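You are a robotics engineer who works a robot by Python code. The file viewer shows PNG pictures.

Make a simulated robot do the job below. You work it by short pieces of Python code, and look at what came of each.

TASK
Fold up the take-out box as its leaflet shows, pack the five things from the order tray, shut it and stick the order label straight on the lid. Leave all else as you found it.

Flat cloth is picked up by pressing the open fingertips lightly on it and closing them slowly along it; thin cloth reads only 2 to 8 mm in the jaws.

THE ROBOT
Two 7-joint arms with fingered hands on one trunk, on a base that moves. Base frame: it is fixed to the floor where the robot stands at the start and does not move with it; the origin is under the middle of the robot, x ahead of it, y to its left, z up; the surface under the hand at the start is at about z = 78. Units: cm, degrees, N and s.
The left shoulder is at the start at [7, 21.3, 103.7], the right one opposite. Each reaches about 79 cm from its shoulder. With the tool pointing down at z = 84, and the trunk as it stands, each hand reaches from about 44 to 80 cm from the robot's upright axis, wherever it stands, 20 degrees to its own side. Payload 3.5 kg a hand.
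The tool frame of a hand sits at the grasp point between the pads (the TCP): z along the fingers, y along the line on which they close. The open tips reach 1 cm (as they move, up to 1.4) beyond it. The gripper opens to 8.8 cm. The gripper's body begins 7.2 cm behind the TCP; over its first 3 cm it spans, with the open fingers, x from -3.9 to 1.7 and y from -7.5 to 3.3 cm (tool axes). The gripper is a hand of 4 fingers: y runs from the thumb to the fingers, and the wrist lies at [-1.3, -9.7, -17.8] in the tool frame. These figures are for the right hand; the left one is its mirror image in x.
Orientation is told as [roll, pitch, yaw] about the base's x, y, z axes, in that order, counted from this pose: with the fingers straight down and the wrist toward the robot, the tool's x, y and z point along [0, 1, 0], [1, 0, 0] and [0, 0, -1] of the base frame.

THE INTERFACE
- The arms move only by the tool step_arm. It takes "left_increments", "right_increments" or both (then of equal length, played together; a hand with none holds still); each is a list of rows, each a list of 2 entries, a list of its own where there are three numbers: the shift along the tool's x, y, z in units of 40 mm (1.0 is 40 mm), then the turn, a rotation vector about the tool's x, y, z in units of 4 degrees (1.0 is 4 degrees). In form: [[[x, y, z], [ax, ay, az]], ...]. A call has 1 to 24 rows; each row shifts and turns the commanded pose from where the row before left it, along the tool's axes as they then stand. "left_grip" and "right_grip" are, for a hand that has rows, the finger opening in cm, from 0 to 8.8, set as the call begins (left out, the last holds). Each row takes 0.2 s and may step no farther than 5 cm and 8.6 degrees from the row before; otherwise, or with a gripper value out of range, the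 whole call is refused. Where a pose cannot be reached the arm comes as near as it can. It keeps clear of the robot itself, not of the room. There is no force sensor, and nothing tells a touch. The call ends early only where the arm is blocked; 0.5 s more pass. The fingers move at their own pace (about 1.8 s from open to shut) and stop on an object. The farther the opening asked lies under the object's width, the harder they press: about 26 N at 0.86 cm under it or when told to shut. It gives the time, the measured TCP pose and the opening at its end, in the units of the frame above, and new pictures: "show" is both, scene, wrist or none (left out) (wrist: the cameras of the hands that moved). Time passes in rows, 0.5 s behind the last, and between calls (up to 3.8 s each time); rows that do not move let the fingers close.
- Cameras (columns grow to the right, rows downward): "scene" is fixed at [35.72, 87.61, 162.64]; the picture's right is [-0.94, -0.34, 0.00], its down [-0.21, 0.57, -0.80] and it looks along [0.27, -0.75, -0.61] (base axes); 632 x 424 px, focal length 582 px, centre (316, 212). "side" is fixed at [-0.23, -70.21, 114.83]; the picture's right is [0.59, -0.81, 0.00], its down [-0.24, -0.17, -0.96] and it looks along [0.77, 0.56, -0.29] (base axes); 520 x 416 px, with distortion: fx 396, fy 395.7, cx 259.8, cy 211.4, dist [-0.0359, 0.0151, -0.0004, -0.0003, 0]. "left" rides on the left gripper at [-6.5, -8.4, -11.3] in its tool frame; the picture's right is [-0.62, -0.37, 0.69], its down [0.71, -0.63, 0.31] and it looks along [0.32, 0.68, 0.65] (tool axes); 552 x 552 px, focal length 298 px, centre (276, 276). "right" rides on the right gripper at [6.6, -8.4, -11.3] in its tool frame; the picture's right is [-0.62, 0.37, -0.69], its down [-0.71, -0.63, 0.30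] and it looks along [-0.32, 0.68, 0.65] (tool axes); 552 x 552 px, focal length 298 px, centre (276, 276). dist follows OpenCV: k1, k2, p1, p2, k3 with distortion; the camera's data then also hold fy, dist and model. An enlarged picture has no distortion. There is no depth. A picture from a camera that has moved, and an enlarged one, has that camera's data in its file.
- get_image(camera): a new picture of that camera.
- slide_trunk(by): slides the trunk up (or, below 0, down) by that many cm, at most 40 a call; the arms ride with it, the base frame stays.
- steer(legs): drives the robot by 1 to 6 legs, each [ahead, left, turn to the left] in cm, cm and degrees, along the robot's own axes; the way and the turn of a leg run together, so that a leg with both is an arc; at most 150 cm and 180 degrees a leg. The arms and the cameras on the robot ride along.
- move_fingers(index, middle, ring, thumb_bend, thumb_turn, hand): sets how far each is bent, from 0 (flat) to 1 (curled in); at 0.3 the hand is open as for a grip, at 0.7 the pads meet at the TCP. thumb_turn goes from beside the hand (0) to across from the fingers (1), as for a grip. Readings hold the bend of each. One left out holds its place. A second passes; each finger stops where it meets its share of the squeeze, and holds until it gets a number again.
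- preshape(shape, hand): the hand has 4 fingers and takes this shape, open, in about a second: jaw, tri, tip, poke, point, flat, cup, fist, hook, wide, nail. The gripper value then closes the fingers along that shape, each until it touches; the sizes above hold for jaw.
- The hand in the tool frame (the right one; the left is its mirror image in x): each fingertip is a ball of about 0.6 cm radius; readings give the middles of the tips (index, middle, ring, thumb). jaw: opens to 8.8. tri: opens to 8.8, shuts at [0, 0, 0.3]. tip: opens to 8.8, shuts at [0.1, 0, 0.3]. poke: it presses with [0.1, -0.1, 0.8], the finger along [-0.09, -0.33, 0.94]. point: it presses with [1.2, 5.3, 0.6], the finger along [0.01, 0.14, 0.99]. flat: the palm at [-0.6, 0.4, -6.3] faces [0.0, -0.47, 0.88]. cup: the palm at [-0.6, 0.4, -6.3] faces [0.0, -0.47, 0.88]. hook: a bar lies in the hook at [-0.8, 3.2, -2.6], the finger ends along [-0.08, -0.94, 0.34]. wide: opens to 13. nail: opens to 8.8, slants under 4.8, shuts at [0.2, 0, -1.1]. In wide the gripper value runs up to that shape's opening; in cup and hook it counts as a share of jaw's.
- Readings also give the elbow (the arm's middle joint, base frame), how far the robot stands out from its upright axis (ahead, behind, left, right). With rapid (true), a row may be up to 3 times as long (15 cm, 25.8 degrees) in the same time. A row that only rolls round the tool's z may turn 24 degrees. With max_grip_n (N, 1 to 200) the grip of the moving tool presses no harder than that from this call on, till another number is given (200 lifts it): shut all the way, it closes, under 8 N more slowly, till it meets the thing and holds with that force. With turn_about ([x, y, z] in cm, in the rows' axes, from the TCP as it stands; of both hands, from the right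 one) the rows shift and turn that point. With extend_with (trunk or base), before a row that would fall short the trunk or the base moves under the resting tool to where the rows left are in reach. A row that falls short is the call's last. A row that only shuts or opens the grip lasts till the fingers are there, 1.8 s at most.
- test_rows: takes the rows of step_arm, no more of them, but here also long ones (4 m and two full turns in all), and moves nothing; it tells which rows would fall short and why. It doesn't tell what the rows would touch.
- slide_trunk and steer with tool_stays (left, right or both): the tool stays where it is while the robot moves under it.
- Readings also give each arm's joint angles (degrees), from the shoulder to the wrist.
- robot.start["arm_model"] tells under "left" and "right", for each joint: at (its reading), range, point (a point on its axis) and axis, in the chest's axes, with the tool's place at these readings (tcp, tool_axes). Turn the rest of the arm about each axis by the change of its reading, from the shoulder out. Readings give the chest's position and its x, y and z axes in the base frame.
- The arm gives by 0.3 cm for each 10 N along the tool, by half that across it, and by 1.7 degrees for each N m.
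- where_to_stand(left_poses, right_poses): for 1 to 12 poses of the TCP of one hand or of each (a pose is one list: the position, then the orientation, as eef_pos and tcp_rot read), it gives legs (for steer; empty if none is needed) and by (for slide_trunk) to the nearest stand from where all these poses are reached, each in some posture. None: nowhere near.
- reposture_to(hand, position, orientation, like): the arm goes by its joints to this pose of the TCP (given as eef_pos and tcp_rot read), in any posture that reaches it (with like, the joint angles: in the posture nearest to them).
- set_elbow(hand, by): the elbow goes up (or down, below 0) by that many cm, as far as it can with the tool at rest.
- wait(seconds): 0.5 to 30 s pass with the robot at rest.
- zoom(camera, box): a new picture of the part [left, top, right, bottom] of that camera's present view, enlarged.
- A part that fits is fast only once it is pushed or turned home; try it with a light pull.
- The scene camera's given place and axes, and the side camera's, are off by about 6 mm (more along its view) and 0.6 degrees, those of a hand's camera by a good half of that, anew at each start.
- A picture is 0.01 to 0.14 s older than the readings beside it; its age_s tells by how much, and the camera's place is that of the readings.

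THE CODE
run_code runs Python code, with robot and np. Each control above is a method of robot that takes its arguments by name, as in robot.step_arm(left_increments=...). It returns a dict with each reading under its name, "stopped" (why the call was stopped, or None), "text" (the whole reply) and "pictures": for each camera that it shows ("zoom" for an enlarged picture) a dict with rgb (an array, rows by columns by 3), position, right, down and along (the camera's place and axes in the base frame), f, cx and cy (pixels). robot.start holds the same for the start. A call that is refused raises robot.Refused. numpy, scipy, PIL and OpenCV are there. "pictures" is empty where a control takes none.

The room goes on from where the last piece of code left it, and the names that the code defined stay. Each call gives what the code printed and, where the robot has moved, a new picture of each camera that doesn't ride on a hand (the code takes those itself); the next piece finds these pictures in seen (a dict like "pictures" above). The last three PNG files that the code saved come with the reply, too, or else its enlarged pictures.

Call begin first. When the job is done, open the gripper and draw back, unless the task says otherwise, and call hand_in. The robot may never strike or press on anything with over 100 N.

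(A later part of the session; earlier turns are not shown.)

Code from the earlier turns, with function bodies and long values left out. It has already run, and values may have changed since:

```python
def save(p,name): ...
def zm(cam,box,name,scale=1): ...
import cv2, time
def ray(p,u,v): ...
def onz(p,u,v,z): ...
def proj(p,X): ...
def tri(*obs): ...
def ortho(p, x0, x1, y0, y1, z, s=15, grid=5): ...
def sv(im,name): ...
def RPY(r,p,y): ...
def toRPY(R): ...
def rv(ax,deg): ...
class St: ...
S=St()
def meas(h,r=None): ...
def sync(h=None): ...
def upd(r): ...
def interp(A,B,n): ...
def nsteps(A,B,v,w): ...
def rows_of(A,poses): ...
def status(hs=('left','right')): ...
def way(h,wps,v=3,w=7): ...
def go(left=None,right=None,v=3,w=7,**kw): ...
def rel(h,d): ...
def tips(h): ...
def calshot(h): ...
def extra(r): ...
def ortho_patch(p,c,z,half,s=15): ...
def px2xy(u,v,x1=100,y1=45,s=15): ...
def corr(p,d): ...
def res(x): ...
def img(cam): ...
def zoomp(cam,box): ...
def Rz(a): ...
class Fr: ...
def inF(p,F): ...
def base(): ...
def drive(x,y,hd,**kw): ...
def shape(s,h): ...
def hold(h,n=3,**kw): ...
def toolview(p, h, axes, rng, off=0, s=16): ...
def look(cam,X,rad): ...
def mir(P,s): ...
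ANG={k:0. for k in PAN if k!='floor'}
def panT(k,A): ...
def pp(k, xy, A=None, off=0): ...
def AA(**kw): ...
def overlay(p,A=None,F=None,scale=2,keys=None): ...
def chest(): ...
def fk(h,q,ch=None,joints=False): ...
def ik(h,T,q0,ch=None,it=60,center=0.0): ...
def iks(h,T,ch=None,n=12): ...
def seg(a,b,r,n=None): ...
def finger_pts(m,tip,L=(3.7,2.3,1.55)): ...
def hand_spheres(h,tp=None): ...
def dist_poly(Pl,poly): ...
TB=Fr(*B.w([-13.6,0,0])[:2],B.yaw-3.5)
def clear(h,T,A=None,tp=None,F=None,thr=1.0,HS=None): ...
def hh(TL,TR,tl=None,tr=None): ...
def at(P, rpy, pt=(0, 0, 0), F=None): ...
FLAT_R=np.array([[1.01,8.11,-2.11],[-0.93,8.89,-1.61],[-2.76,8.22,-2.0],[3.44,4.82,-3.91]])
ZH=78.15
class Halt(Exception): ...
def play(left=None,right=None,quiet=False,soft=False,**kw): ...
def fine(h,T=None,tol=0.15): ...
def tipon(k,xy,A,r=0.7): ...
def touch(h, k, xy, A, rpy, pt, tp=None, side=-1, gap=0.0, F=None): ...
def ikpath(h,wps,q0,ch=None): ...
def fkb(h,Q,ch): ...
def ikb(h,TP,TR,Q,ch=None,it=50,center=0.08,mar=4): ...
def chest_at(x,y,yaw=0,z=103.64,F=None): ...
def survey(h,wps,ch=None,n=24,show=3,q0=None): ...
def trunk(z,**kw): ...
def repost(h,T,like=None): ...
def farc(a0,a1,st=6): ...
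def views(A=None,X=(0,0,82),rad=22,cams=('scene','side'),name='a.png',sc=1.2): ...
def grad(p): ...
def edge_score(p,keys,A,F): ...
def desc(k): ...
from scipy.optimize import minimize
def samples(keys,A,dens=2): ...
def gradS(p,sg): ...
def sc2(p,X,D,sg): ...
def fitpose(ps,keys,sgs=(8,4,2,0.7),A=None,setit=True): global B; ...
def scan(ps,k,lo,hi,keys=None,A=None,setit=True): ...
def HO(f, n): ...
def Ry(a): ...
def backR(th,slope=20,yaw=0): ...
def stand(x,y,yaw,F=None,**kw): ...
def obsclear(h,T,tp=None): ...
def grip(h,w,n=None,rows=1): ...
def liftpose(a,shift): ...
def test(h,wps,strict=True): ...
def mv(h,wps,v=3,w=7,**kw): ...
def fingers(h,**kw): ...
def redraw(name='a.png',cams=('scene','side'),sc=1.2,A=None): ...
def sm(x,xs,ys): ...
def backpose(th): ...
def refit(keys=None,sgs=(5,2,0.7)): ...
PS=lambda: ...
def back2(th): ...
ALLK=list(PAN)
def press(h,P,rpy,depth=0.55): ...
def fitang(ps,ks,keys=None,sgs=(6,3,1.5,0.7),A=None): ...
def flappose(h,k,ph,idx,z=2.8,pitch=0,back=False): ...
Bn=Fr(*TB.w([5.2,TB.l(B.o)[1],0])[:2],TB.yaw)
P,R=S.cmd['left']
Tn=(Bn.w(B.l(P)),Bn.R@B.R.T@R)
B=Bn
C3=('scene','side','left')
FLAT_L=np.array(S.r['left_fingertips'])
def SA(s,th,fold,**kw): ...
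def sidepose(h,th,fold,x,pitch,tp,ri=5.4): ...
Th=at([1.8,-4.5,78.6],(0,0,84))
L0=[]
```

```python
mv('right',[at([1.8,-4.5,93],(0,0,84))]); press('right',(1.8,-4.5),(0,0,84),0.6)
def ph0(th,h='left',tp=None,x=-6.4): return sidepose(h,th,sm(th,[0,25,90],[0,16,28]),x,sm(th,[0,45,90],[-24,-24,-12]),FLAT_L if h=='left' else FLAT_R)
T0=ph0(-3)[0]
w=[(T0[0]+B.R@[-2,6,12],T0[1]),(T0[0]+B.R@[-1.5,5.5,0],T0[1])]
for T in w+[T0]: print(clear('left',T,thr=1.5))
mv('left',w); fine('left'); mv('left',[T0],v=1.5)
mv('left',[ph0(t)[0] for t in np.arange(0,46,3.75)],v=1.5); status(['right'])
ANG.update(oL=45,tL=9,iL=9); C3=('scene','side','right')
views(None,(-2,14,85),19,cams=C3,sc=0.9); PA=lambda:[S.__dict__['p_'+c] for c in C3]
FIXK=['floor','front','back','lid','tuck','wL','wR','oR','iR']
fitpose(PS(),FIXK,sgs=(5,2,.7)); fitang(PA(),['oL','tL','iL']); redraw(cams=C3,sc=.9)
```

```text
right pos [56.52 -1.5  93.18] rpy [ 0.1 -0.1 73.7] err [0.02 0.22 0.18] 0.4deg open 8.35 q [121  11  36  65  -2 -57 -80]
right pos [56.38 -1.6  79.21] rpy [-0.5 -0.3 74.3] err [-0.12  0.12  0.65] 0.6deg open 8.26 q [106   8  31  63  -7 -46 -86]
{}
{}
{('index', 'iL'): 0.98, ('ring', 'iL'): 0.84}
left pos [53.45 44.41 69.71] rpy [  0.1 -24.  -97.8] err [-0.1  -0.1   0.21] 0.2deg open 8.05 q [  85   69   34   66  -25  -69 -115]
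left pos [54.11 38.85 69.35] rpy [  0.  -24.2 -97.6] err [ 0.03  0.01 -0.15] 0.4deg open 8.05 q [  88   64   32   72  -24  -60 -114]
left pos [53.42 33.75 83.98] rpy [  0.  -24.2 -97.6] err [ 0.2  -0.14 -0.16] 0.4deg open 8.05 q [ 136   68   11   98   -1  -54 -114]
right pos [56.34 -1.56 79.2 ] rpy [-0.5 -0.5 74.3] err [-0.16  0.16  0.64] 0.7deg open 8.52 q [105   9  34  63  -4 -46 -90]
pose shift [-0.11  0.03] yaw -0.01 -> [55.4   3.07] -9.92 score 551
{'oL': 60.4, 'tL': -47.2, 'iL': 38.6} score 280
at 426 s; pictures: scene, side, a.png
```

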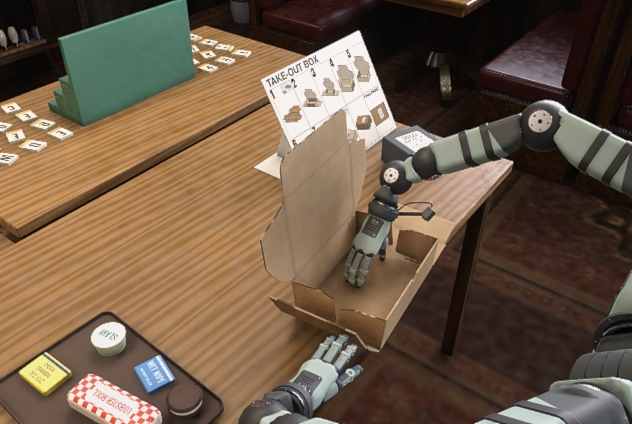

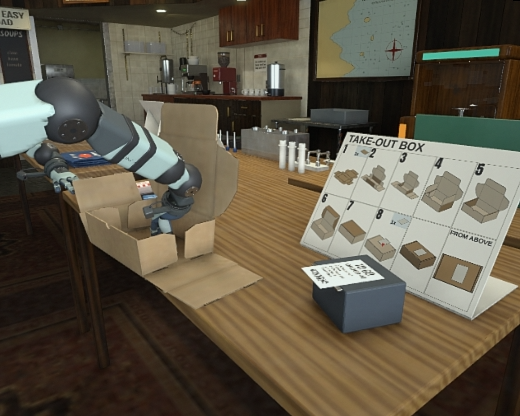

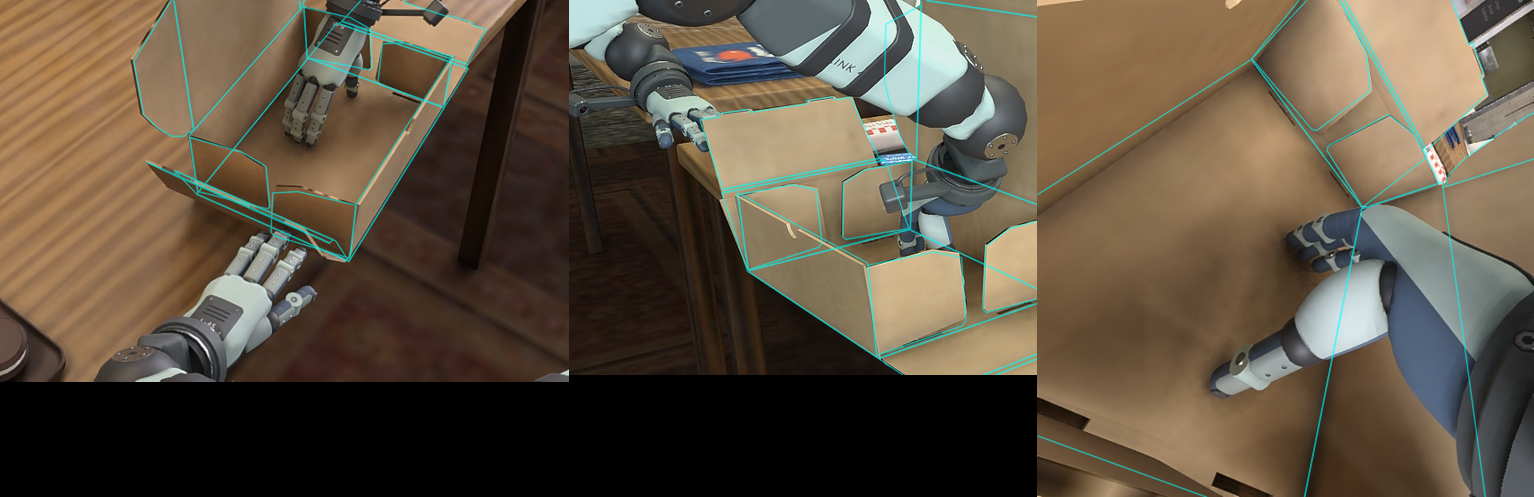

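```python
def scanside(ps,s,ths,folds):
    best=[]
    for th in ths:
        for f in folds:
            X,D=samples(['o'+s,'i'+s],SA(s,th,f)); best.append((sum(sc2(p,B.w(X),D@B.R.T,1.5) for p in ps),th,f))
    _,th,f=max(best)
    r=minimize(lambda x:-(lambda X,D:sum(sc2(p,B.w(X),D@B.R.T,0.7) for p in ps))(*samples(['o'+s,'i'+s],SA(s,*x))),[th,f],method='Nelder-Mead',options=dict(initial_simplex=[[th,f],[th+1,f],[th,f+2]],xatol=.2,fatol=.05))
    ANG.update(SA(s,*r.x)); print('outer %.1f fold %.1f score %.0f'%(*r.x,-r.fun)); return r.x
scanside(PA(),'L',range(35,65,2),range(-6,36,3))
mv('left',[ph0(t,x=sm(t,[45,90],[-6.4,-2.5]))[0] for t in np.arange(48,91,3.5)],v=1.5); status(['right'])
views(None,(-2,10,86),19,cams=C3,sc=0.9)
fitpose(PS(),FIXK,sgs=(5,2,.7)); scanside(PA(),'L',range(76,96,2),range(0,60,3)); redraw(cams=C3,sc=.9)
```

```text
outer 47.8 fold 13.4 score 195
left pos [55.32 23.04 88.95] rpy [  0.1 -12.2 -97.9] err [0.18 0.04 0.09] 0.2deg open 8.05 q [134  49  24 101   2 -41 -97]
right pos [56.35 -1.53 79.18] rpy [-0.5 -0.5 74.3] err [-0.15  0.19  0.62] 0.7deg open 8.54 q [105   9  34  63  -4 -46 -90]
pose shift [-0.01  0.03] yaw 0.18 -> [55.4  3.1] -9.74 score 509
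outer 86.7 fold 32.7 score 143
at 429 s; pictures: scene, side, a.png
```

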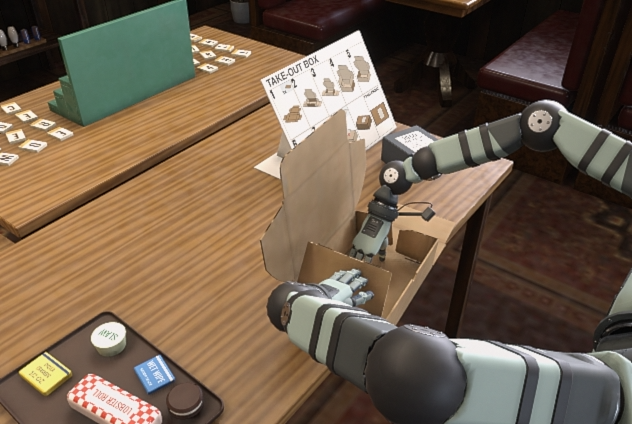

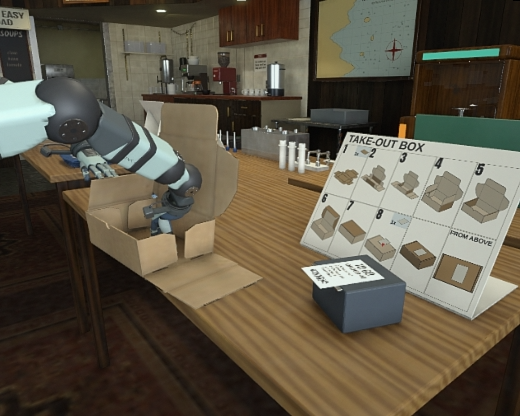

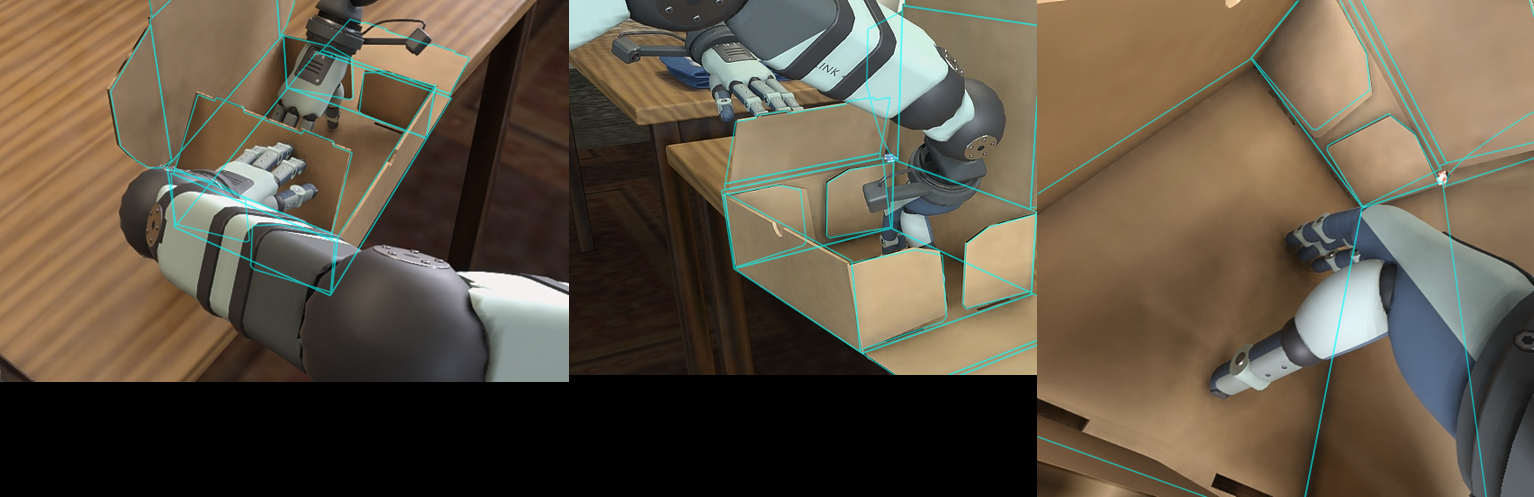

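```python
shape('jaw','left'); JAW_L=np.array(S.r['left_fingertips']); print(JAW_L)
def rollpose(h,th,fold,x=0.0,ri=5.5,pitch=None):
    tp=JAW_L if h=='left' else JAW_R
    return sidepose(h,th,fold,x,sm(fold,[25,80],[-12,0]) if pitch is None else pitch,tp,ri)
seq=[(80,24),(85,28),(89,33)]+[(89.5,f) for f in range(40,116,5)]
for th,f in seq[::3]+seq[-1:]:
    T,A=rollpose('left',th,f,sm(f,[24,60],[-2.5,0])); print(th,f,B.l(T[0]+T[1]@JAW_L[1]),{k:v for k,v in clear('left',T,A,thr=1).items() if k[1]!='iL' or k[0] in('palm','thumb')},hh(T,meas('right')))
mv('left',[rollpose('left',th,f,sm(f,[24,60],[-2.5,0]))[0] for th,f in seq],v=1.2); status(['right']); print(S.r['left_fingertips'])
C3=('scene','side','right')
views(None,(0,9,84),14,cams=C3,sc=0.9)
fitpose(PS(),FIXK,sgs=(5,2,.7)); scanside(PA(),'L',range(76,94,2),range(84,130,3)); redraw(cams=C3,sc=.9)
```

```text
[[-0.53  4.94  0.22]
 [ 0.94  4.88  0.31]
 [ 2.24  4.94  0.02]
 [-0.01 -5.12  0.11]]
80 24 [-2.5  14.17 92.56] {} 15.9
89.5 40 [-1.39 10.24 91.82] {} 12.2
89.5 55 [-0.35  9.05 90.86] {} 10.5
89.5 70 [-0.    8.14 89.63] {} 9.0
89.5 85 [ 0.    7.57 88.22] {} 7.7
89.5 100 [-0.    7.37 86.72] {} 6.7
89.5 115 [ 0.    7.57 85.22] {} 6.2
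89.5 115 [ 0.    7.57 85.22] {} 6.2
left pos [56.49 15.28 85.51] rpy [  0.2   0.  -97.6] err [ 0.09 -0.24 -0.02] 0.2deg open 8.41 q [126  30  30  94   5 -34 -88]
right pos [56.44 -1.62 79.14] rpy [-0.5 -0.5 74.3] err [-0.06  0.1   0.58] 0.7deg open 8.44 q [105   9  34  63  -3 -46 -89]
[[-0.47, 4.96, 0.12], [0.8, 5.05, 0.31], [2.24, 4.94, 0.02], [-0.01, -5.12, 0.11]]
pose shift [-0.09  0.08] yaw 0.03 -> [55.33  3.19] -9.70 score 283
outer 89.6 fold 105.4 score 103
at 436 s; pictures: scene, side, a.png
```

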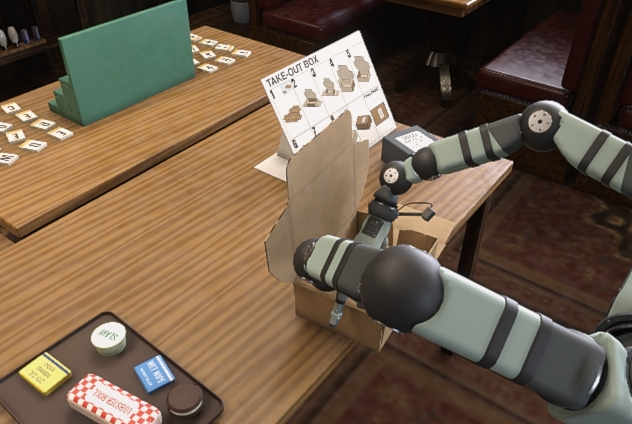

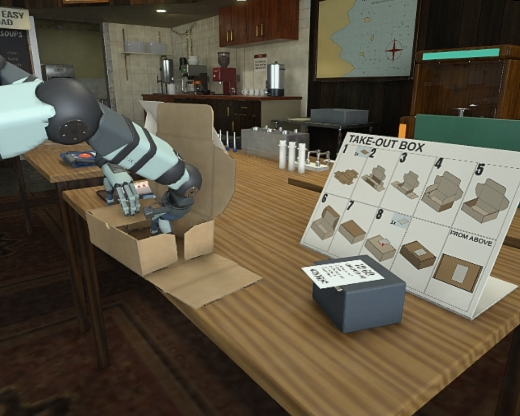

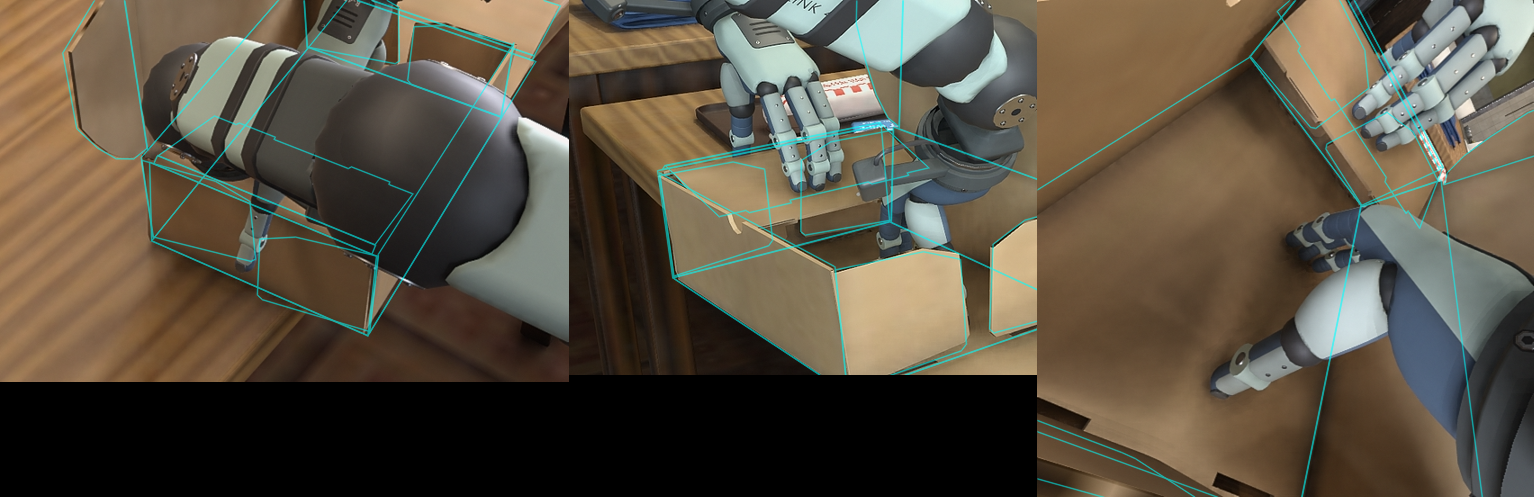

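```python
ANG.update(SA('L',89.5,115))
hold('left',1,max_grip_n=22)
fingers('left',thumb_bend=0.6); print(B.l(tips('left')))
fingers('left',thumb_bend=0.66); print(B.l(tips('left')))
P0=B.l(S.cmd['left'][0]); R0L=S.cmd['left'][1]
def lower(h,z,P0,R,v=0.6): mv(h,[(B.w([P0[0],P0[1],ZH+z]),R)],v=v,quiet=True)
lower('left',6.2,P0,R0L); fingers('left',index=.37,middle=.37,ring=.37)
lower('left',5.2,P0,R0L); fingers('left',index=.46,middle=.46,ring=.46)
lower('left',4.6,P0,R0L); print(B.l(tips('left'))-[0,0,ZH]); status()
views(False,(0,9,84),12,cams=('scene','side','right'),sc=1.0)
```

```text
left [0.3, 0.3, 0.3, 0.59, 0.98] [[-0.47, 4.96, 0.12], [0.87, 5.03, 0.28], [2.24, 4.94, 0.02], [-0.34, -1.81, 0.28]]
[[-1.18  7.14 85.42]
 [ 0.16  7.11 85.26]
 [ 1.53  7.25 85.53]
 [-1.3  13.91 85.26]]
left [0.3, 0.29, 0.3, 0.68, 0.99] [[-0.47, 4.96, 0.12], [0.98, 5.08, 0.32], [2.24, 4.94, 0.02], [-0.37, -0.79, 0.21]]
[[-1.06  7.55 85.21]
 [ 0.39  7.49 85.01]
 [ 1.64  7.68 85.31]
 [-1.2  13.29 85.12]]
left [0.35, 0.39, 0.36, 0.52, 1.0] [[-0.56, 4.57, 0.21], [0.98, 4.0, 0.37], [2.38, 4.32, 0.04], [0.02, -1.8, 0.15]]
left [0.46, 0.48, 0.46, 0.66, 1.0] [[-0.49, 3.21, 0.31], [0.81, 3.01, 0.39], [2.33, 3.26, -0.03], [-0.01, -1.24, 0.25]]
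[[-1.08  8.84  4.32]
 [ 0.24  9.43  4.39]
 [ 1.72  9.02  4.7 ]
 [-0.78 13.44  4.4 ]]
left pos [56.67 15.34 82.8 ] rpy [  0.3  -0.1 -97.7] err [ 0.27 -0.18  0.05] 0.3deg open 2.92 q [122  29  30  93   4 -31 -89]
right pos [56.42 -1.38 79.13] rpy [-0.4 -0.6 74.5] err [-0.08  0.34  0.57] 0.8deg open 8.51 q [105   9  34  63  -3 -46 -89]
at 447 s; pictures: scene, side, a.png
```

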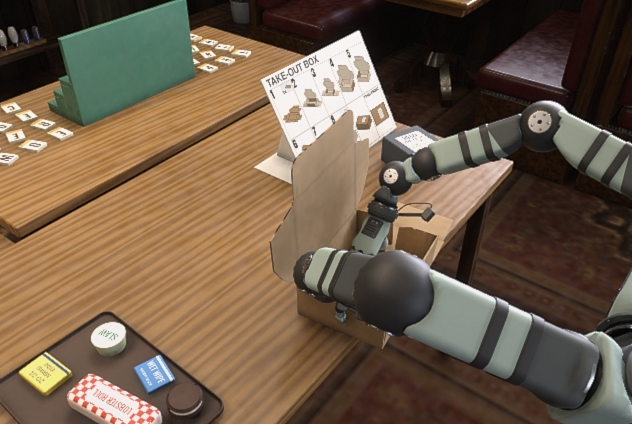

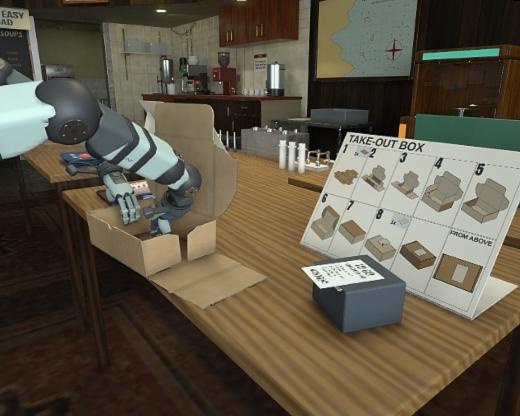

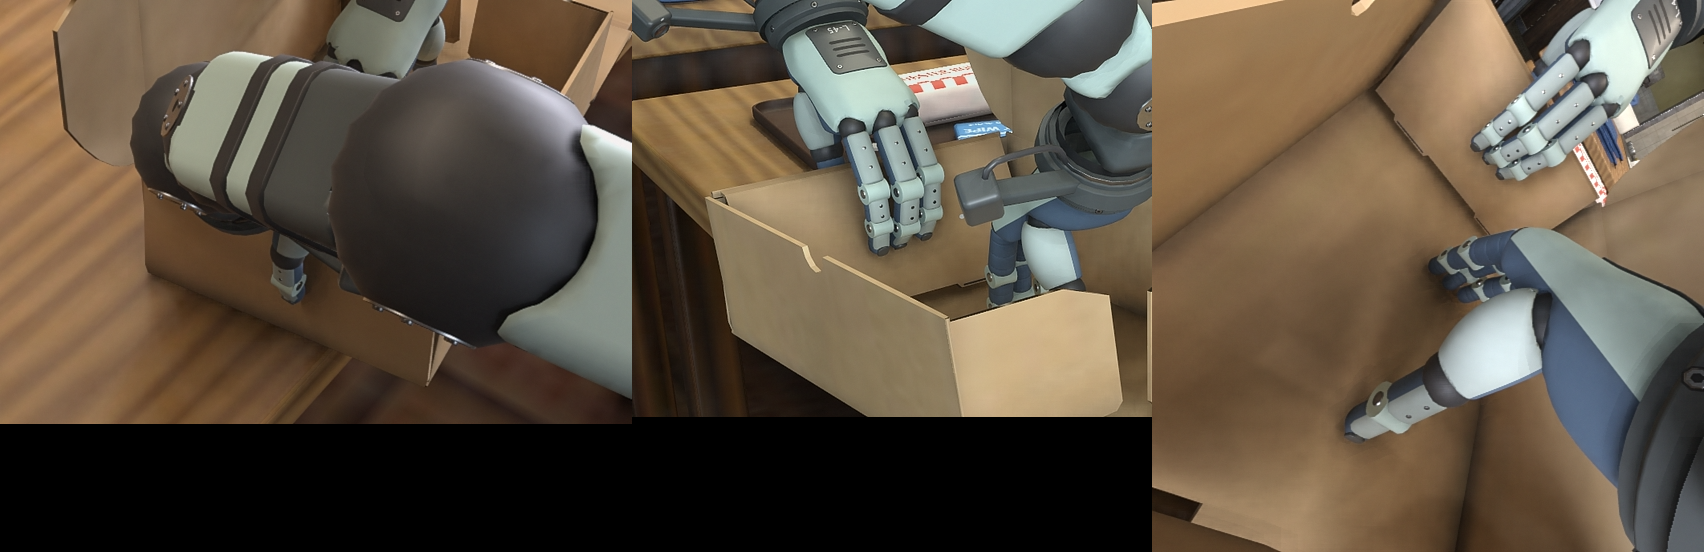

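```python
ANG.update(SA('L',90,148))
views(None,(0,0,85),24,cams=C3,sc=0.9); fitpose(PS(),FIXK,sgs=(5,2,.7)); print(B.l(tips('left'))-[0,0,ZH])
mv('left',[rel('left',[0,0,-0.45])],v=.5,quiet=True); fingers('left',index=.56,middle=.56,ring=.56)
pa=img('right')
mv('left',[rel('left',[0,0,-0.2])],v=.5,quiet=True); fingers('left',index=.66,middle=.66,ring=.66)
pb=img('right')
fingers('left',index=.78,middle=.78,ring=.78); print(B.l(tips('left'))-[0,0,ZH]); status()
pc=img('right')
sv(np.hstack([cv2.resize(p['rgb'][:300,170:470],None,fx=1.7,fy=1.7,interpolation=cv2.INTER_CUBIC) for p in (pa,pb,pc)]),'a.png')
```

```text
pose shift [ 0.12 -0.74] yaw 1.52 -> [55.32  2.44] -8.18 score 559
[[-0.94  9.62  4.32]
 [ 0.39 10.17  4.39]
 [ 1.86  9.72  4.7 ]
 [-0.52 14.2   4.4 ]]
left [0.56, 0.55, 0.57, 0.65, 1.0] [[-0.53, 2.04, 0.23], [0.89, 2.12, 0.47], [2.32, 2.09, 0.04], [0.01, -1.05, 0.19]]
left [0.55, 0.55, 0.58, 0.66, 1.0] [[-0.61, 1.94, 0.53], [1.04, 2.11, 0.51], [2.41, 1.9, 0.21], [0.05, -1.28, 0.3]]
left [0.58, 0.58, 0.59, 0.66, 1.0] [[-0.62, 1.72, 0.5], [0.98, 1.88, 0.58], [2.41, 1.69, 0.29], [0.13, -1.39, 0.32]]
[[-1.11 11.    3.61]
 [ 0.49 10.85  3.55]
 [ 1.92 11.05  3.85]
 [-0.38 14.12  3.79]]
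left pos [56.63 15.11 82.26] rpy [  0.5  -0.2 -97.8] err [ 0.23 -0.41  0.16] 0.5deg open 1.68 q [121  29  30  93   3 -31 -90]
right pos [56.44 -1.53 79.2 ] rpy [-0.4 -0.7 74.5] err [-0.06  0.19  0.64] 0.9deg open 8.47 q [105   9  34  63  -3 -46 -89]
at 454 s; pictures: scene, side, a.png
```

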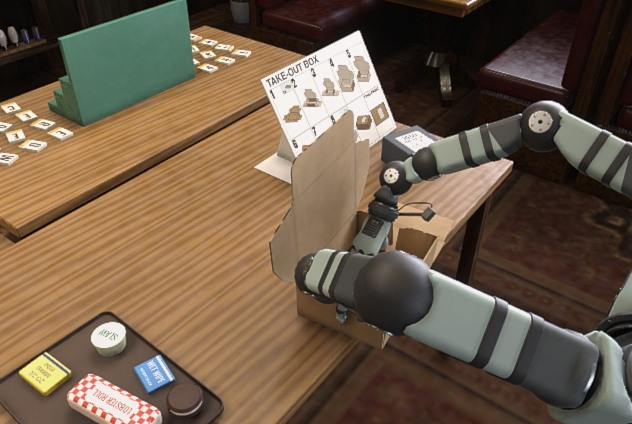

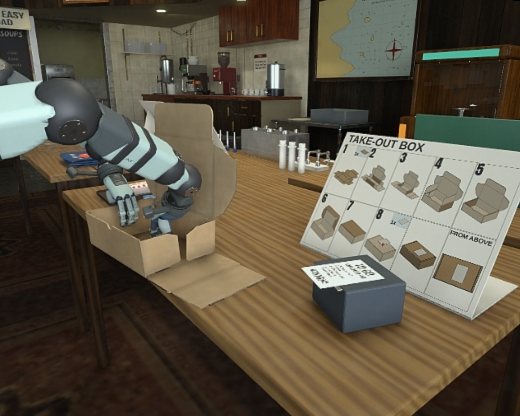

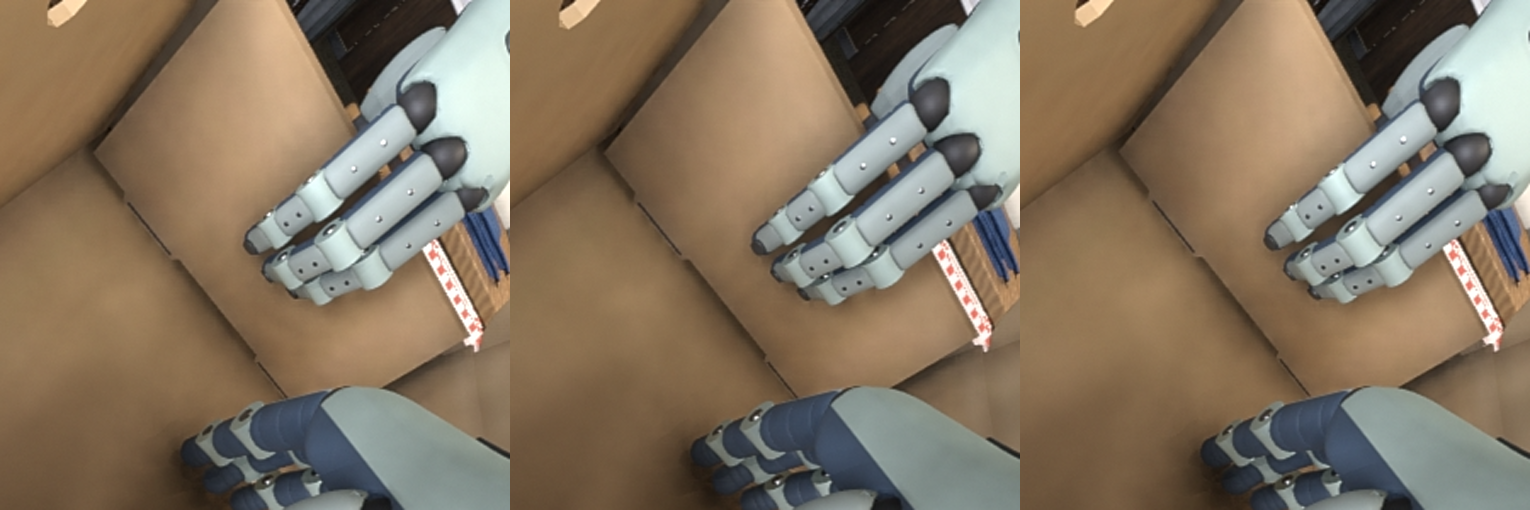

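```python
pz1=zoomp('right',[200,60,360,220]); 
ANG.update(SA('L',90,166))
pz2=look('side',B.w([-3,12,84]),8); pz3=look('scene',B.w([-7,12,83]),8)
sv(np.hstack([cv2.resize(pz1['rgb'],None,fx=1.4,fy=1.4,interpolation=cv2.INTER_CUBIC),overlay(pz1,scale=1.4)]),'a.png')
sv(np.hstack([pz2['rgb'],pz3['rgb'][:417]]),'b.png')
```

```text
at 454 s; pictures: a.png, b.png
```

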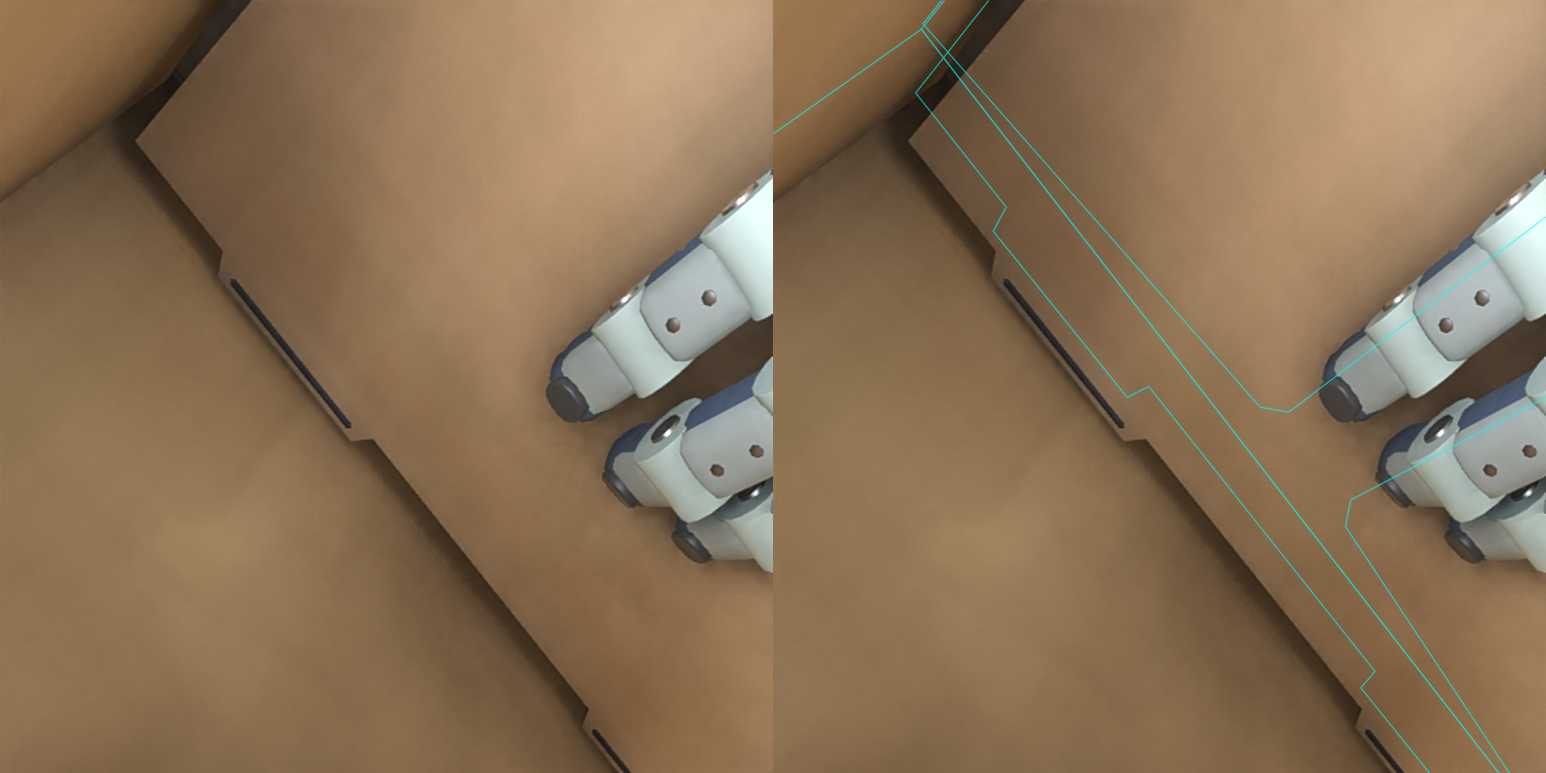

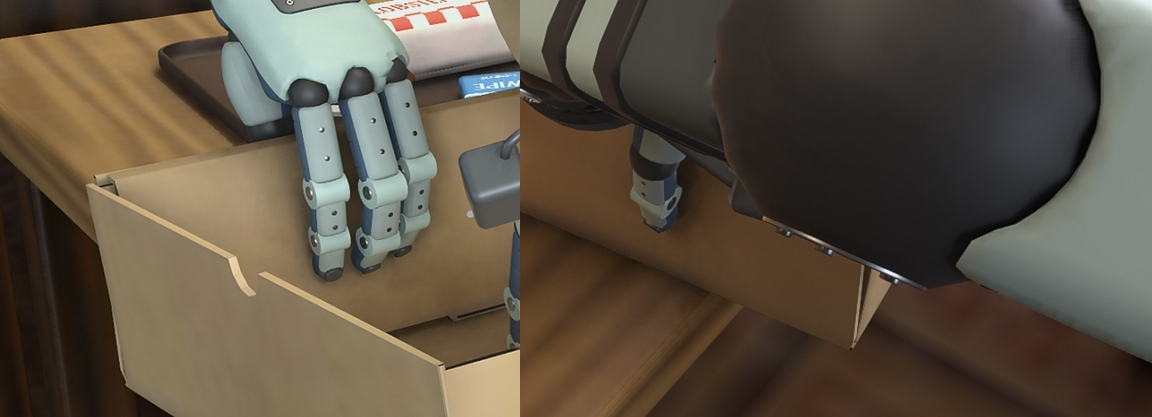

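```python
print(B.l(meas('left')[0]))
grip('left',0,30); hold('left',4); print(S.r['left_opening'],B.l(tips('left'))-[0,0,ZH]); status()
pz1=zoomp('right',[170,20,430,280]); pz2=look('side',B.w([-3,12,84]),8)
sv(np.hstack([pz1['rgb'],np.pad(pz2['rgb'],((0,552-417),(0,0),(0,0)))]),'a.png')
```

```text
[-0.51 12.73 82.26]
left opening 0.88 [[-0.74, 1.18, 0.39], [0.89, 1.3, 0.43], [2.26, 1.25, 0.07], [-0.02, -1.07, 0.32]]
0.84 [[-1.14 11.78  3.73]
 [ 0.43 11.74  3.56]
 [ 2.01 11.59  4.12]
 [-0.53 13.84  3.79]]
left pos [56.68 15.29 82.16] rpy [  0.3   0.  -97.6] err [ 0.28 -0.23  0.06] 0.3deg open 0.84 q [121  29  30  93   3 -31 -90]
right pos [56.44 -1.55 79.17] rpy [-0.4 -0.6 74.5] err [-0.06  0.17  0.61] 0.8deg open 8.43 q [105   9  34  63  -3 -46 -90]
at 457 s; pictures: scene, side, a.png
```

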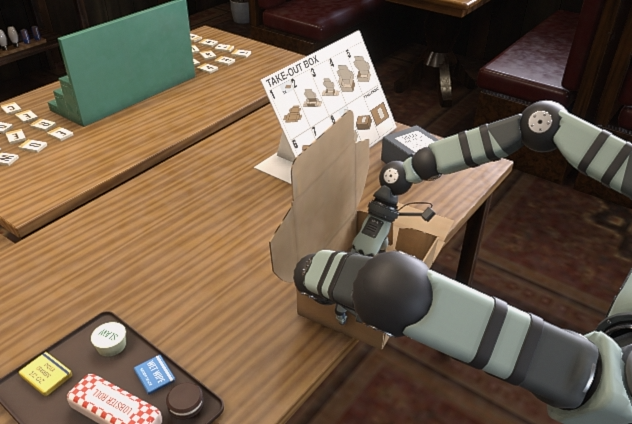

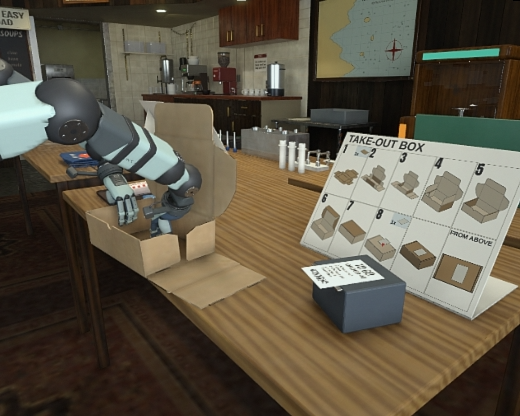

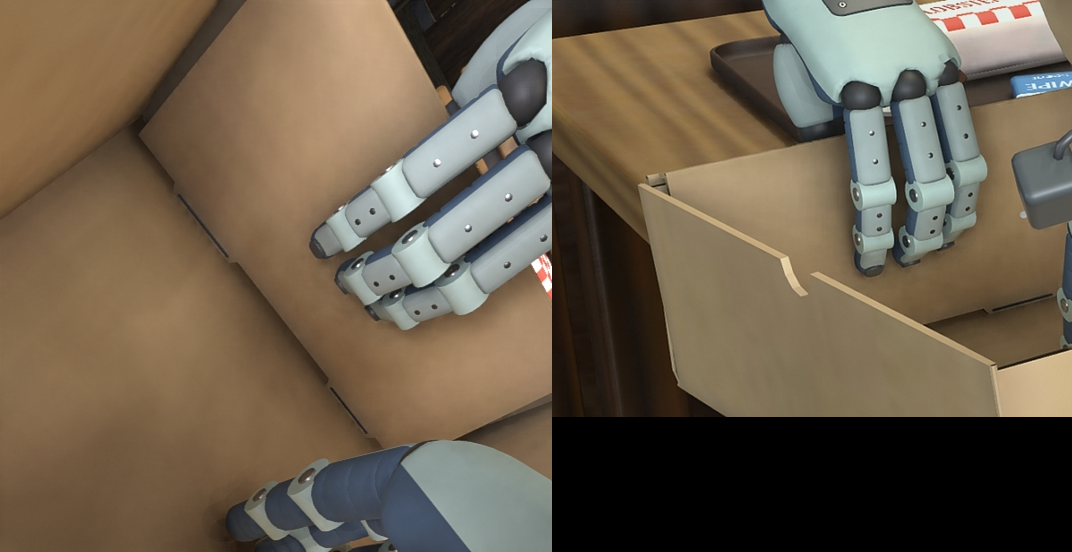

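```python
pz1=zoomp('right',[240,85,340,185]); pz2=look('side',B.w([4.7,12.5,79]),3.2)
ANG.update(SA('L',90,176))
def ov2(p,sc=1.3):
    im=overlay(p,scale=sc,keys=['floor','iL','iR'])
    for sx in (1,-1):
      for sy in (1,-1):
        W=B.w([[sx*3,sy*12.48,ZH+.1],[sx*6.5,sy*12.48,ZH+.1],[sx*6.5,sy*12.88,ZH+.1],[sx*3,sy*12.88,ZH+.1]])
        if np.min((W-p['position'])@p['along'])>1: cv2.polylines(im,[np.round(proj(p,W)*sc).astype('int32')],True,(255,0,255),1,cv2.LINE_AA)
    return im
a=ov2(pz1); b=ov2(pz2); sv(np.hstack([a,np.pad(b,((0,a.shape[0]-b.shape[0]),(0,0),(0,0)))]),'a.png')
```

```text
at 458 s; pictures: a.png
```

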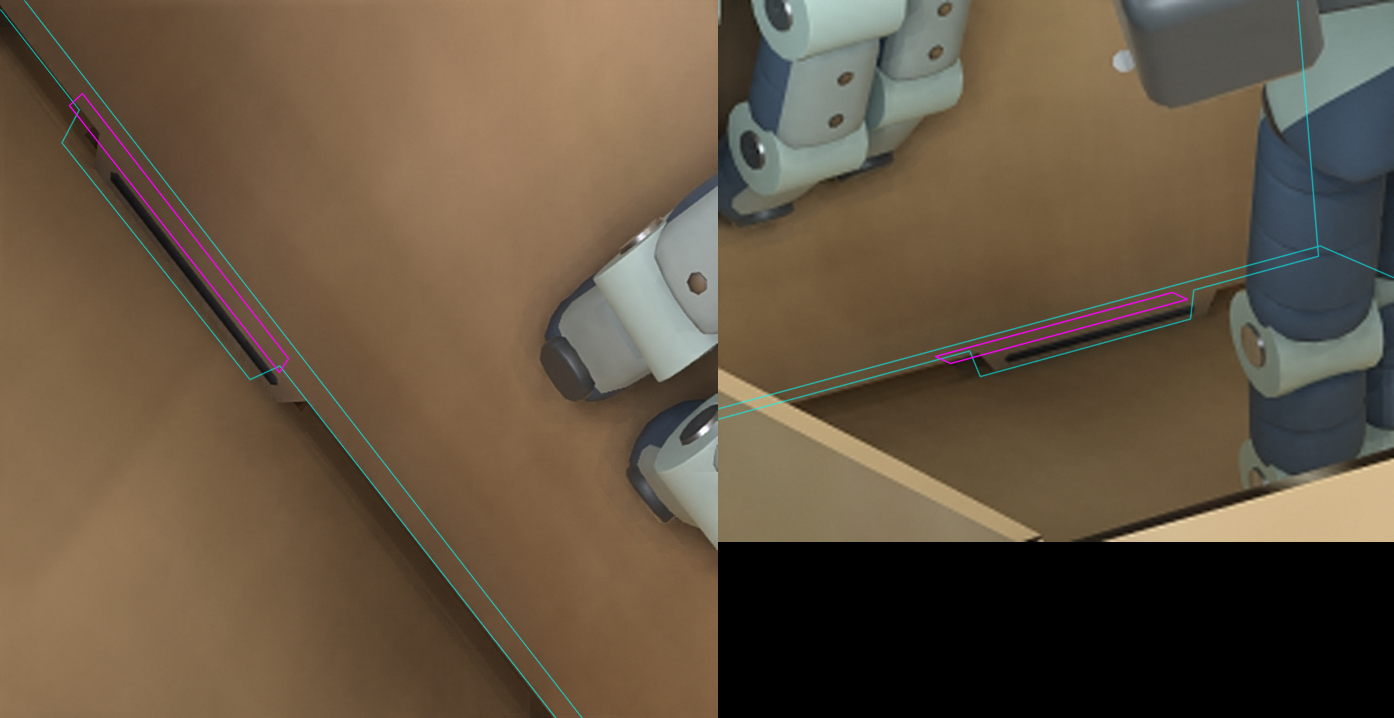

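```python
grip('left',2.2)
mv('left',[rel('left',[0,0,-1.4])],v=.4)
grip('left',0,40); hold('left',3); print(S.r['left_opening'],B.l(tips('left'))-[0,0,ZH])
pa=zoomp('right',[220,65,360,205])
mv('left',[rel('left',[0,0,0.35])],v=.1); print(S.r['left_opening'],B.l(tips('left'))-[0,0,ZH]); status()
pb=zoomp('right',[220,65,360,205]); pz2=look('side',B.w([0,12,83]),8)
sv(np.hstack([pa['rgb'],pb['rgb'],np.pad(pz2['rgb'],((0,552-417),(0,0),(0,0)))]),'a.png')
```

```text
left opening 2.32 [[-0.57, 1.69, 0.27], [0.94, 1.72, 0.26], [2.33, 1.76, -0.03], [0.03, -1.85, 0.2]]
left pos [56.59 15.48 80.62] rpy [  0.2   0.1 -97.5] err [ 0.19 -0.04 -0.08] 0.3deg open 2.32 q [119  29  29  92   2 -30 -90]
left opening 0.63 [[-0.38, 0.71, 0.28], [0.98, 0.78, 0.29], [2.3, 0.88, -0.06], [0.02, -0.78, 0.06]]
0.57 [[-1.1  12.47  2.15]
 [ 0.33 12.35  2.14]
 [ 1.65 12.26  2.49]
 [-0.64 13.9   2.37]]
left pos [56.56 15.42 80.71] rpy [ -0.1   0.2 -97.6] err [ 0.16 -0.1  -0.34] 0.3deg open 0.56 q [119  29  29  92   2 -30 -90]
0.56 [[-1.07 12.37  2.28]
 [ 0.37 12.25  2.27]
 [ 1.69 12.17  2.61]
 [-0.61 13.8   2.5 ]]
left pos [56.56 15.42 80.71] rpy [ -0.1   0.2 -97.6] err [ 0.16 -0.1  -0.34] 0.3deg open 0.56 q [119  29  29  92   2 -30 -90]
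right pos [56.51 -1.57 79.26] rpy [-0.6 -0.8 74.4] err [0.01 0.15 0.7 ] 1.0deg open 8.52 q [105  10  34  63  -4 -46 -90]
at 464 s; pictures: scene, side, a.png
```

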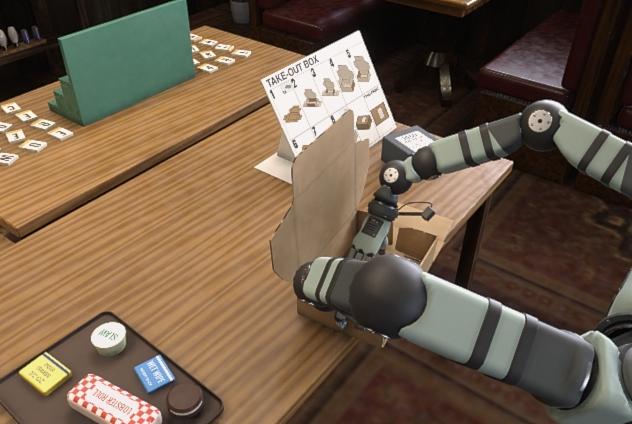

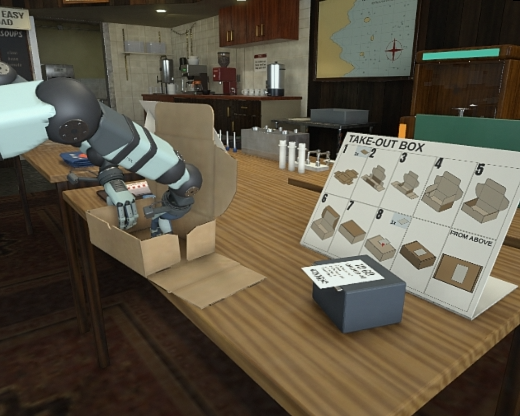

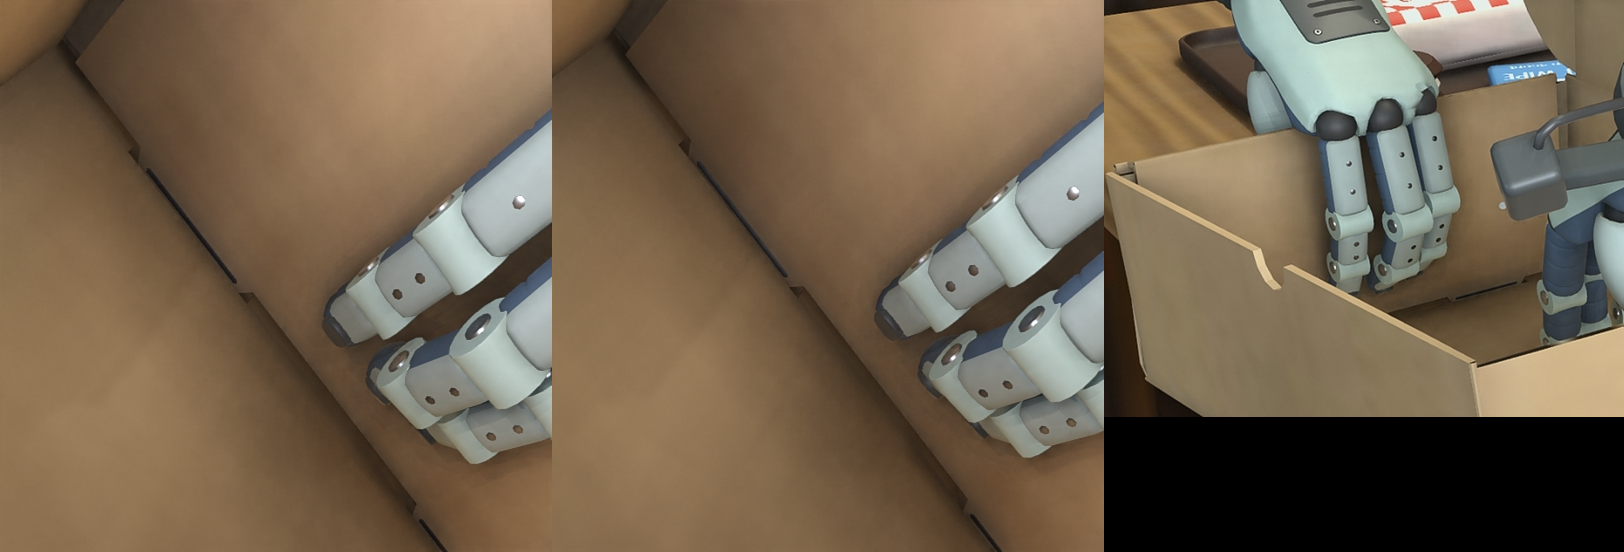

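```python
mv('left',[rel('left',[0,0,-0.9])],v=.2); print(S.r['left_opening'],B.l(tips('left'))-[0,0,ZH])
pa=zoomp('right',[220,65,360,205])
grip('left',2.5); 
pb=zoomp('right',[220,65,360,205]); pz2=look('side',B.w([0,12,83]),8)
sv(np.hstack([pa['rgb'],pb['rgb'],np.pad(pz2['rgb'],((0,552-417),(0,0),(0,0)))]),'a.png')
```

```text
left pos [56.57 15.38 80.34] rpy [  0.2   0.  -97.6] err [ 0.17 -0.14  0.19] 0.2deg open 0.57 q [119  28  29  92   2 -30 -90]
0.57 [[-1.05 12.33  1.91]
 [ 0.38 12.21  1.9 ]
 [ 1.79 12.22  2.25]
 [-0.62 13.86  2.06]]
left opening 2.48 [[-0.55, 1.84, 0.3], [0.88, 1.8, 0.49], [2.35, 1.8, 0.02], [-0.1, -1.93, 0.32]]
at 467 s; pictures: scene, side, a.png
```

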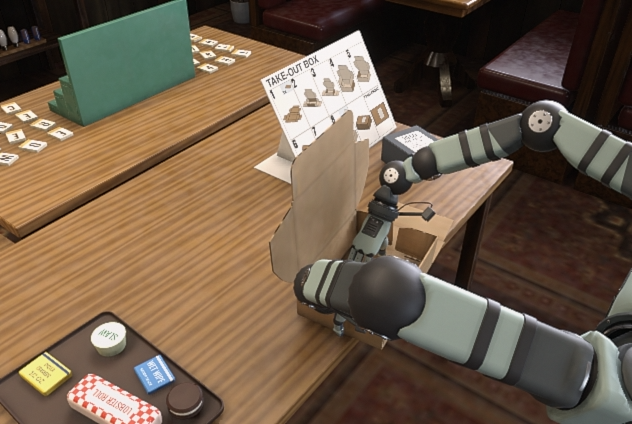

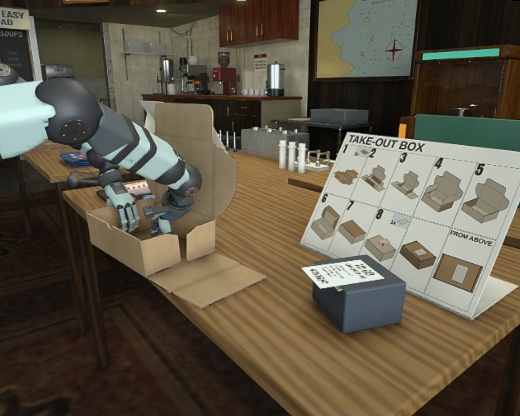

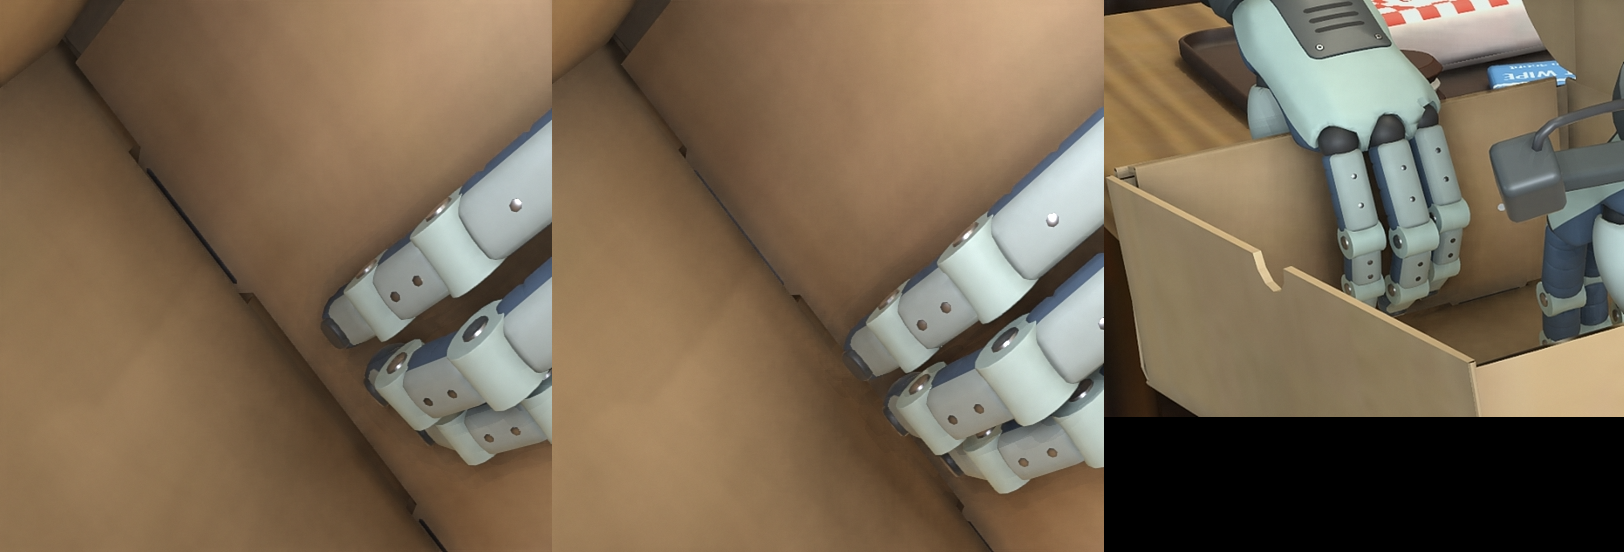

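```python
grip('left',5); mv('left',[rel('left',[0,0,10])],v=1.5); mv('left',[at([-4,26,96],(0,0,-70))])
ANG.update(SA('L',90,180))
views(None,(0,0,85),24,cams=C3,sc=0.9); fitpose(PS(),FIXK+['oL','iL'],sgs=(5,2,.7)); scan(PS(),'front',70,100,keys=['front','fR']); scan(PS(),'back',70,100,keys=['back','lid','tuck','wL','wR','bR']); redraw(cams=C3,sc=.9)
pb=zoomp('right',[220,45,440,265]); pz2=look('scene',B.w([0,12,83]),9)
sv(np.hstack([pb['rgb'],np.pad(pz2['rgb'],((0,552-424),(0,0),(0,0)))]),'b.png')
```

```text
left opening 4.74 [[-0.49, 3.1, 0.32], [0.87, 3.1, 0.3], [2.31, 3.11, -0.04], [0.0, -3.13, 0.27]]
left pos [56.49 15.4  90.04] rpy [  0.1   0.2 -97.5] err [ 0.09 -0.12 -0.11] 0.3deg open 4.76 q [132  30  31  95   8 -38 -85]
left pos [55.27 28.46 95.52] rpy [  0.3  -0.3 -77.8] err [ 0.21 -0.29 -0.48] 0.6deg open 4.76 q [159  48  16 110  20 -35 -82]
pose shift [0.01 0.17] yaw -0.21 -> [55.36  2.6 ] -8.39 score 659
front = 88.5 score 209 (next 135 at 76, median 125)
back = 86.5 score 312 (next 166 at 96, median 144)
at 471 s; pictures: scene, side, a.png, b.png
```

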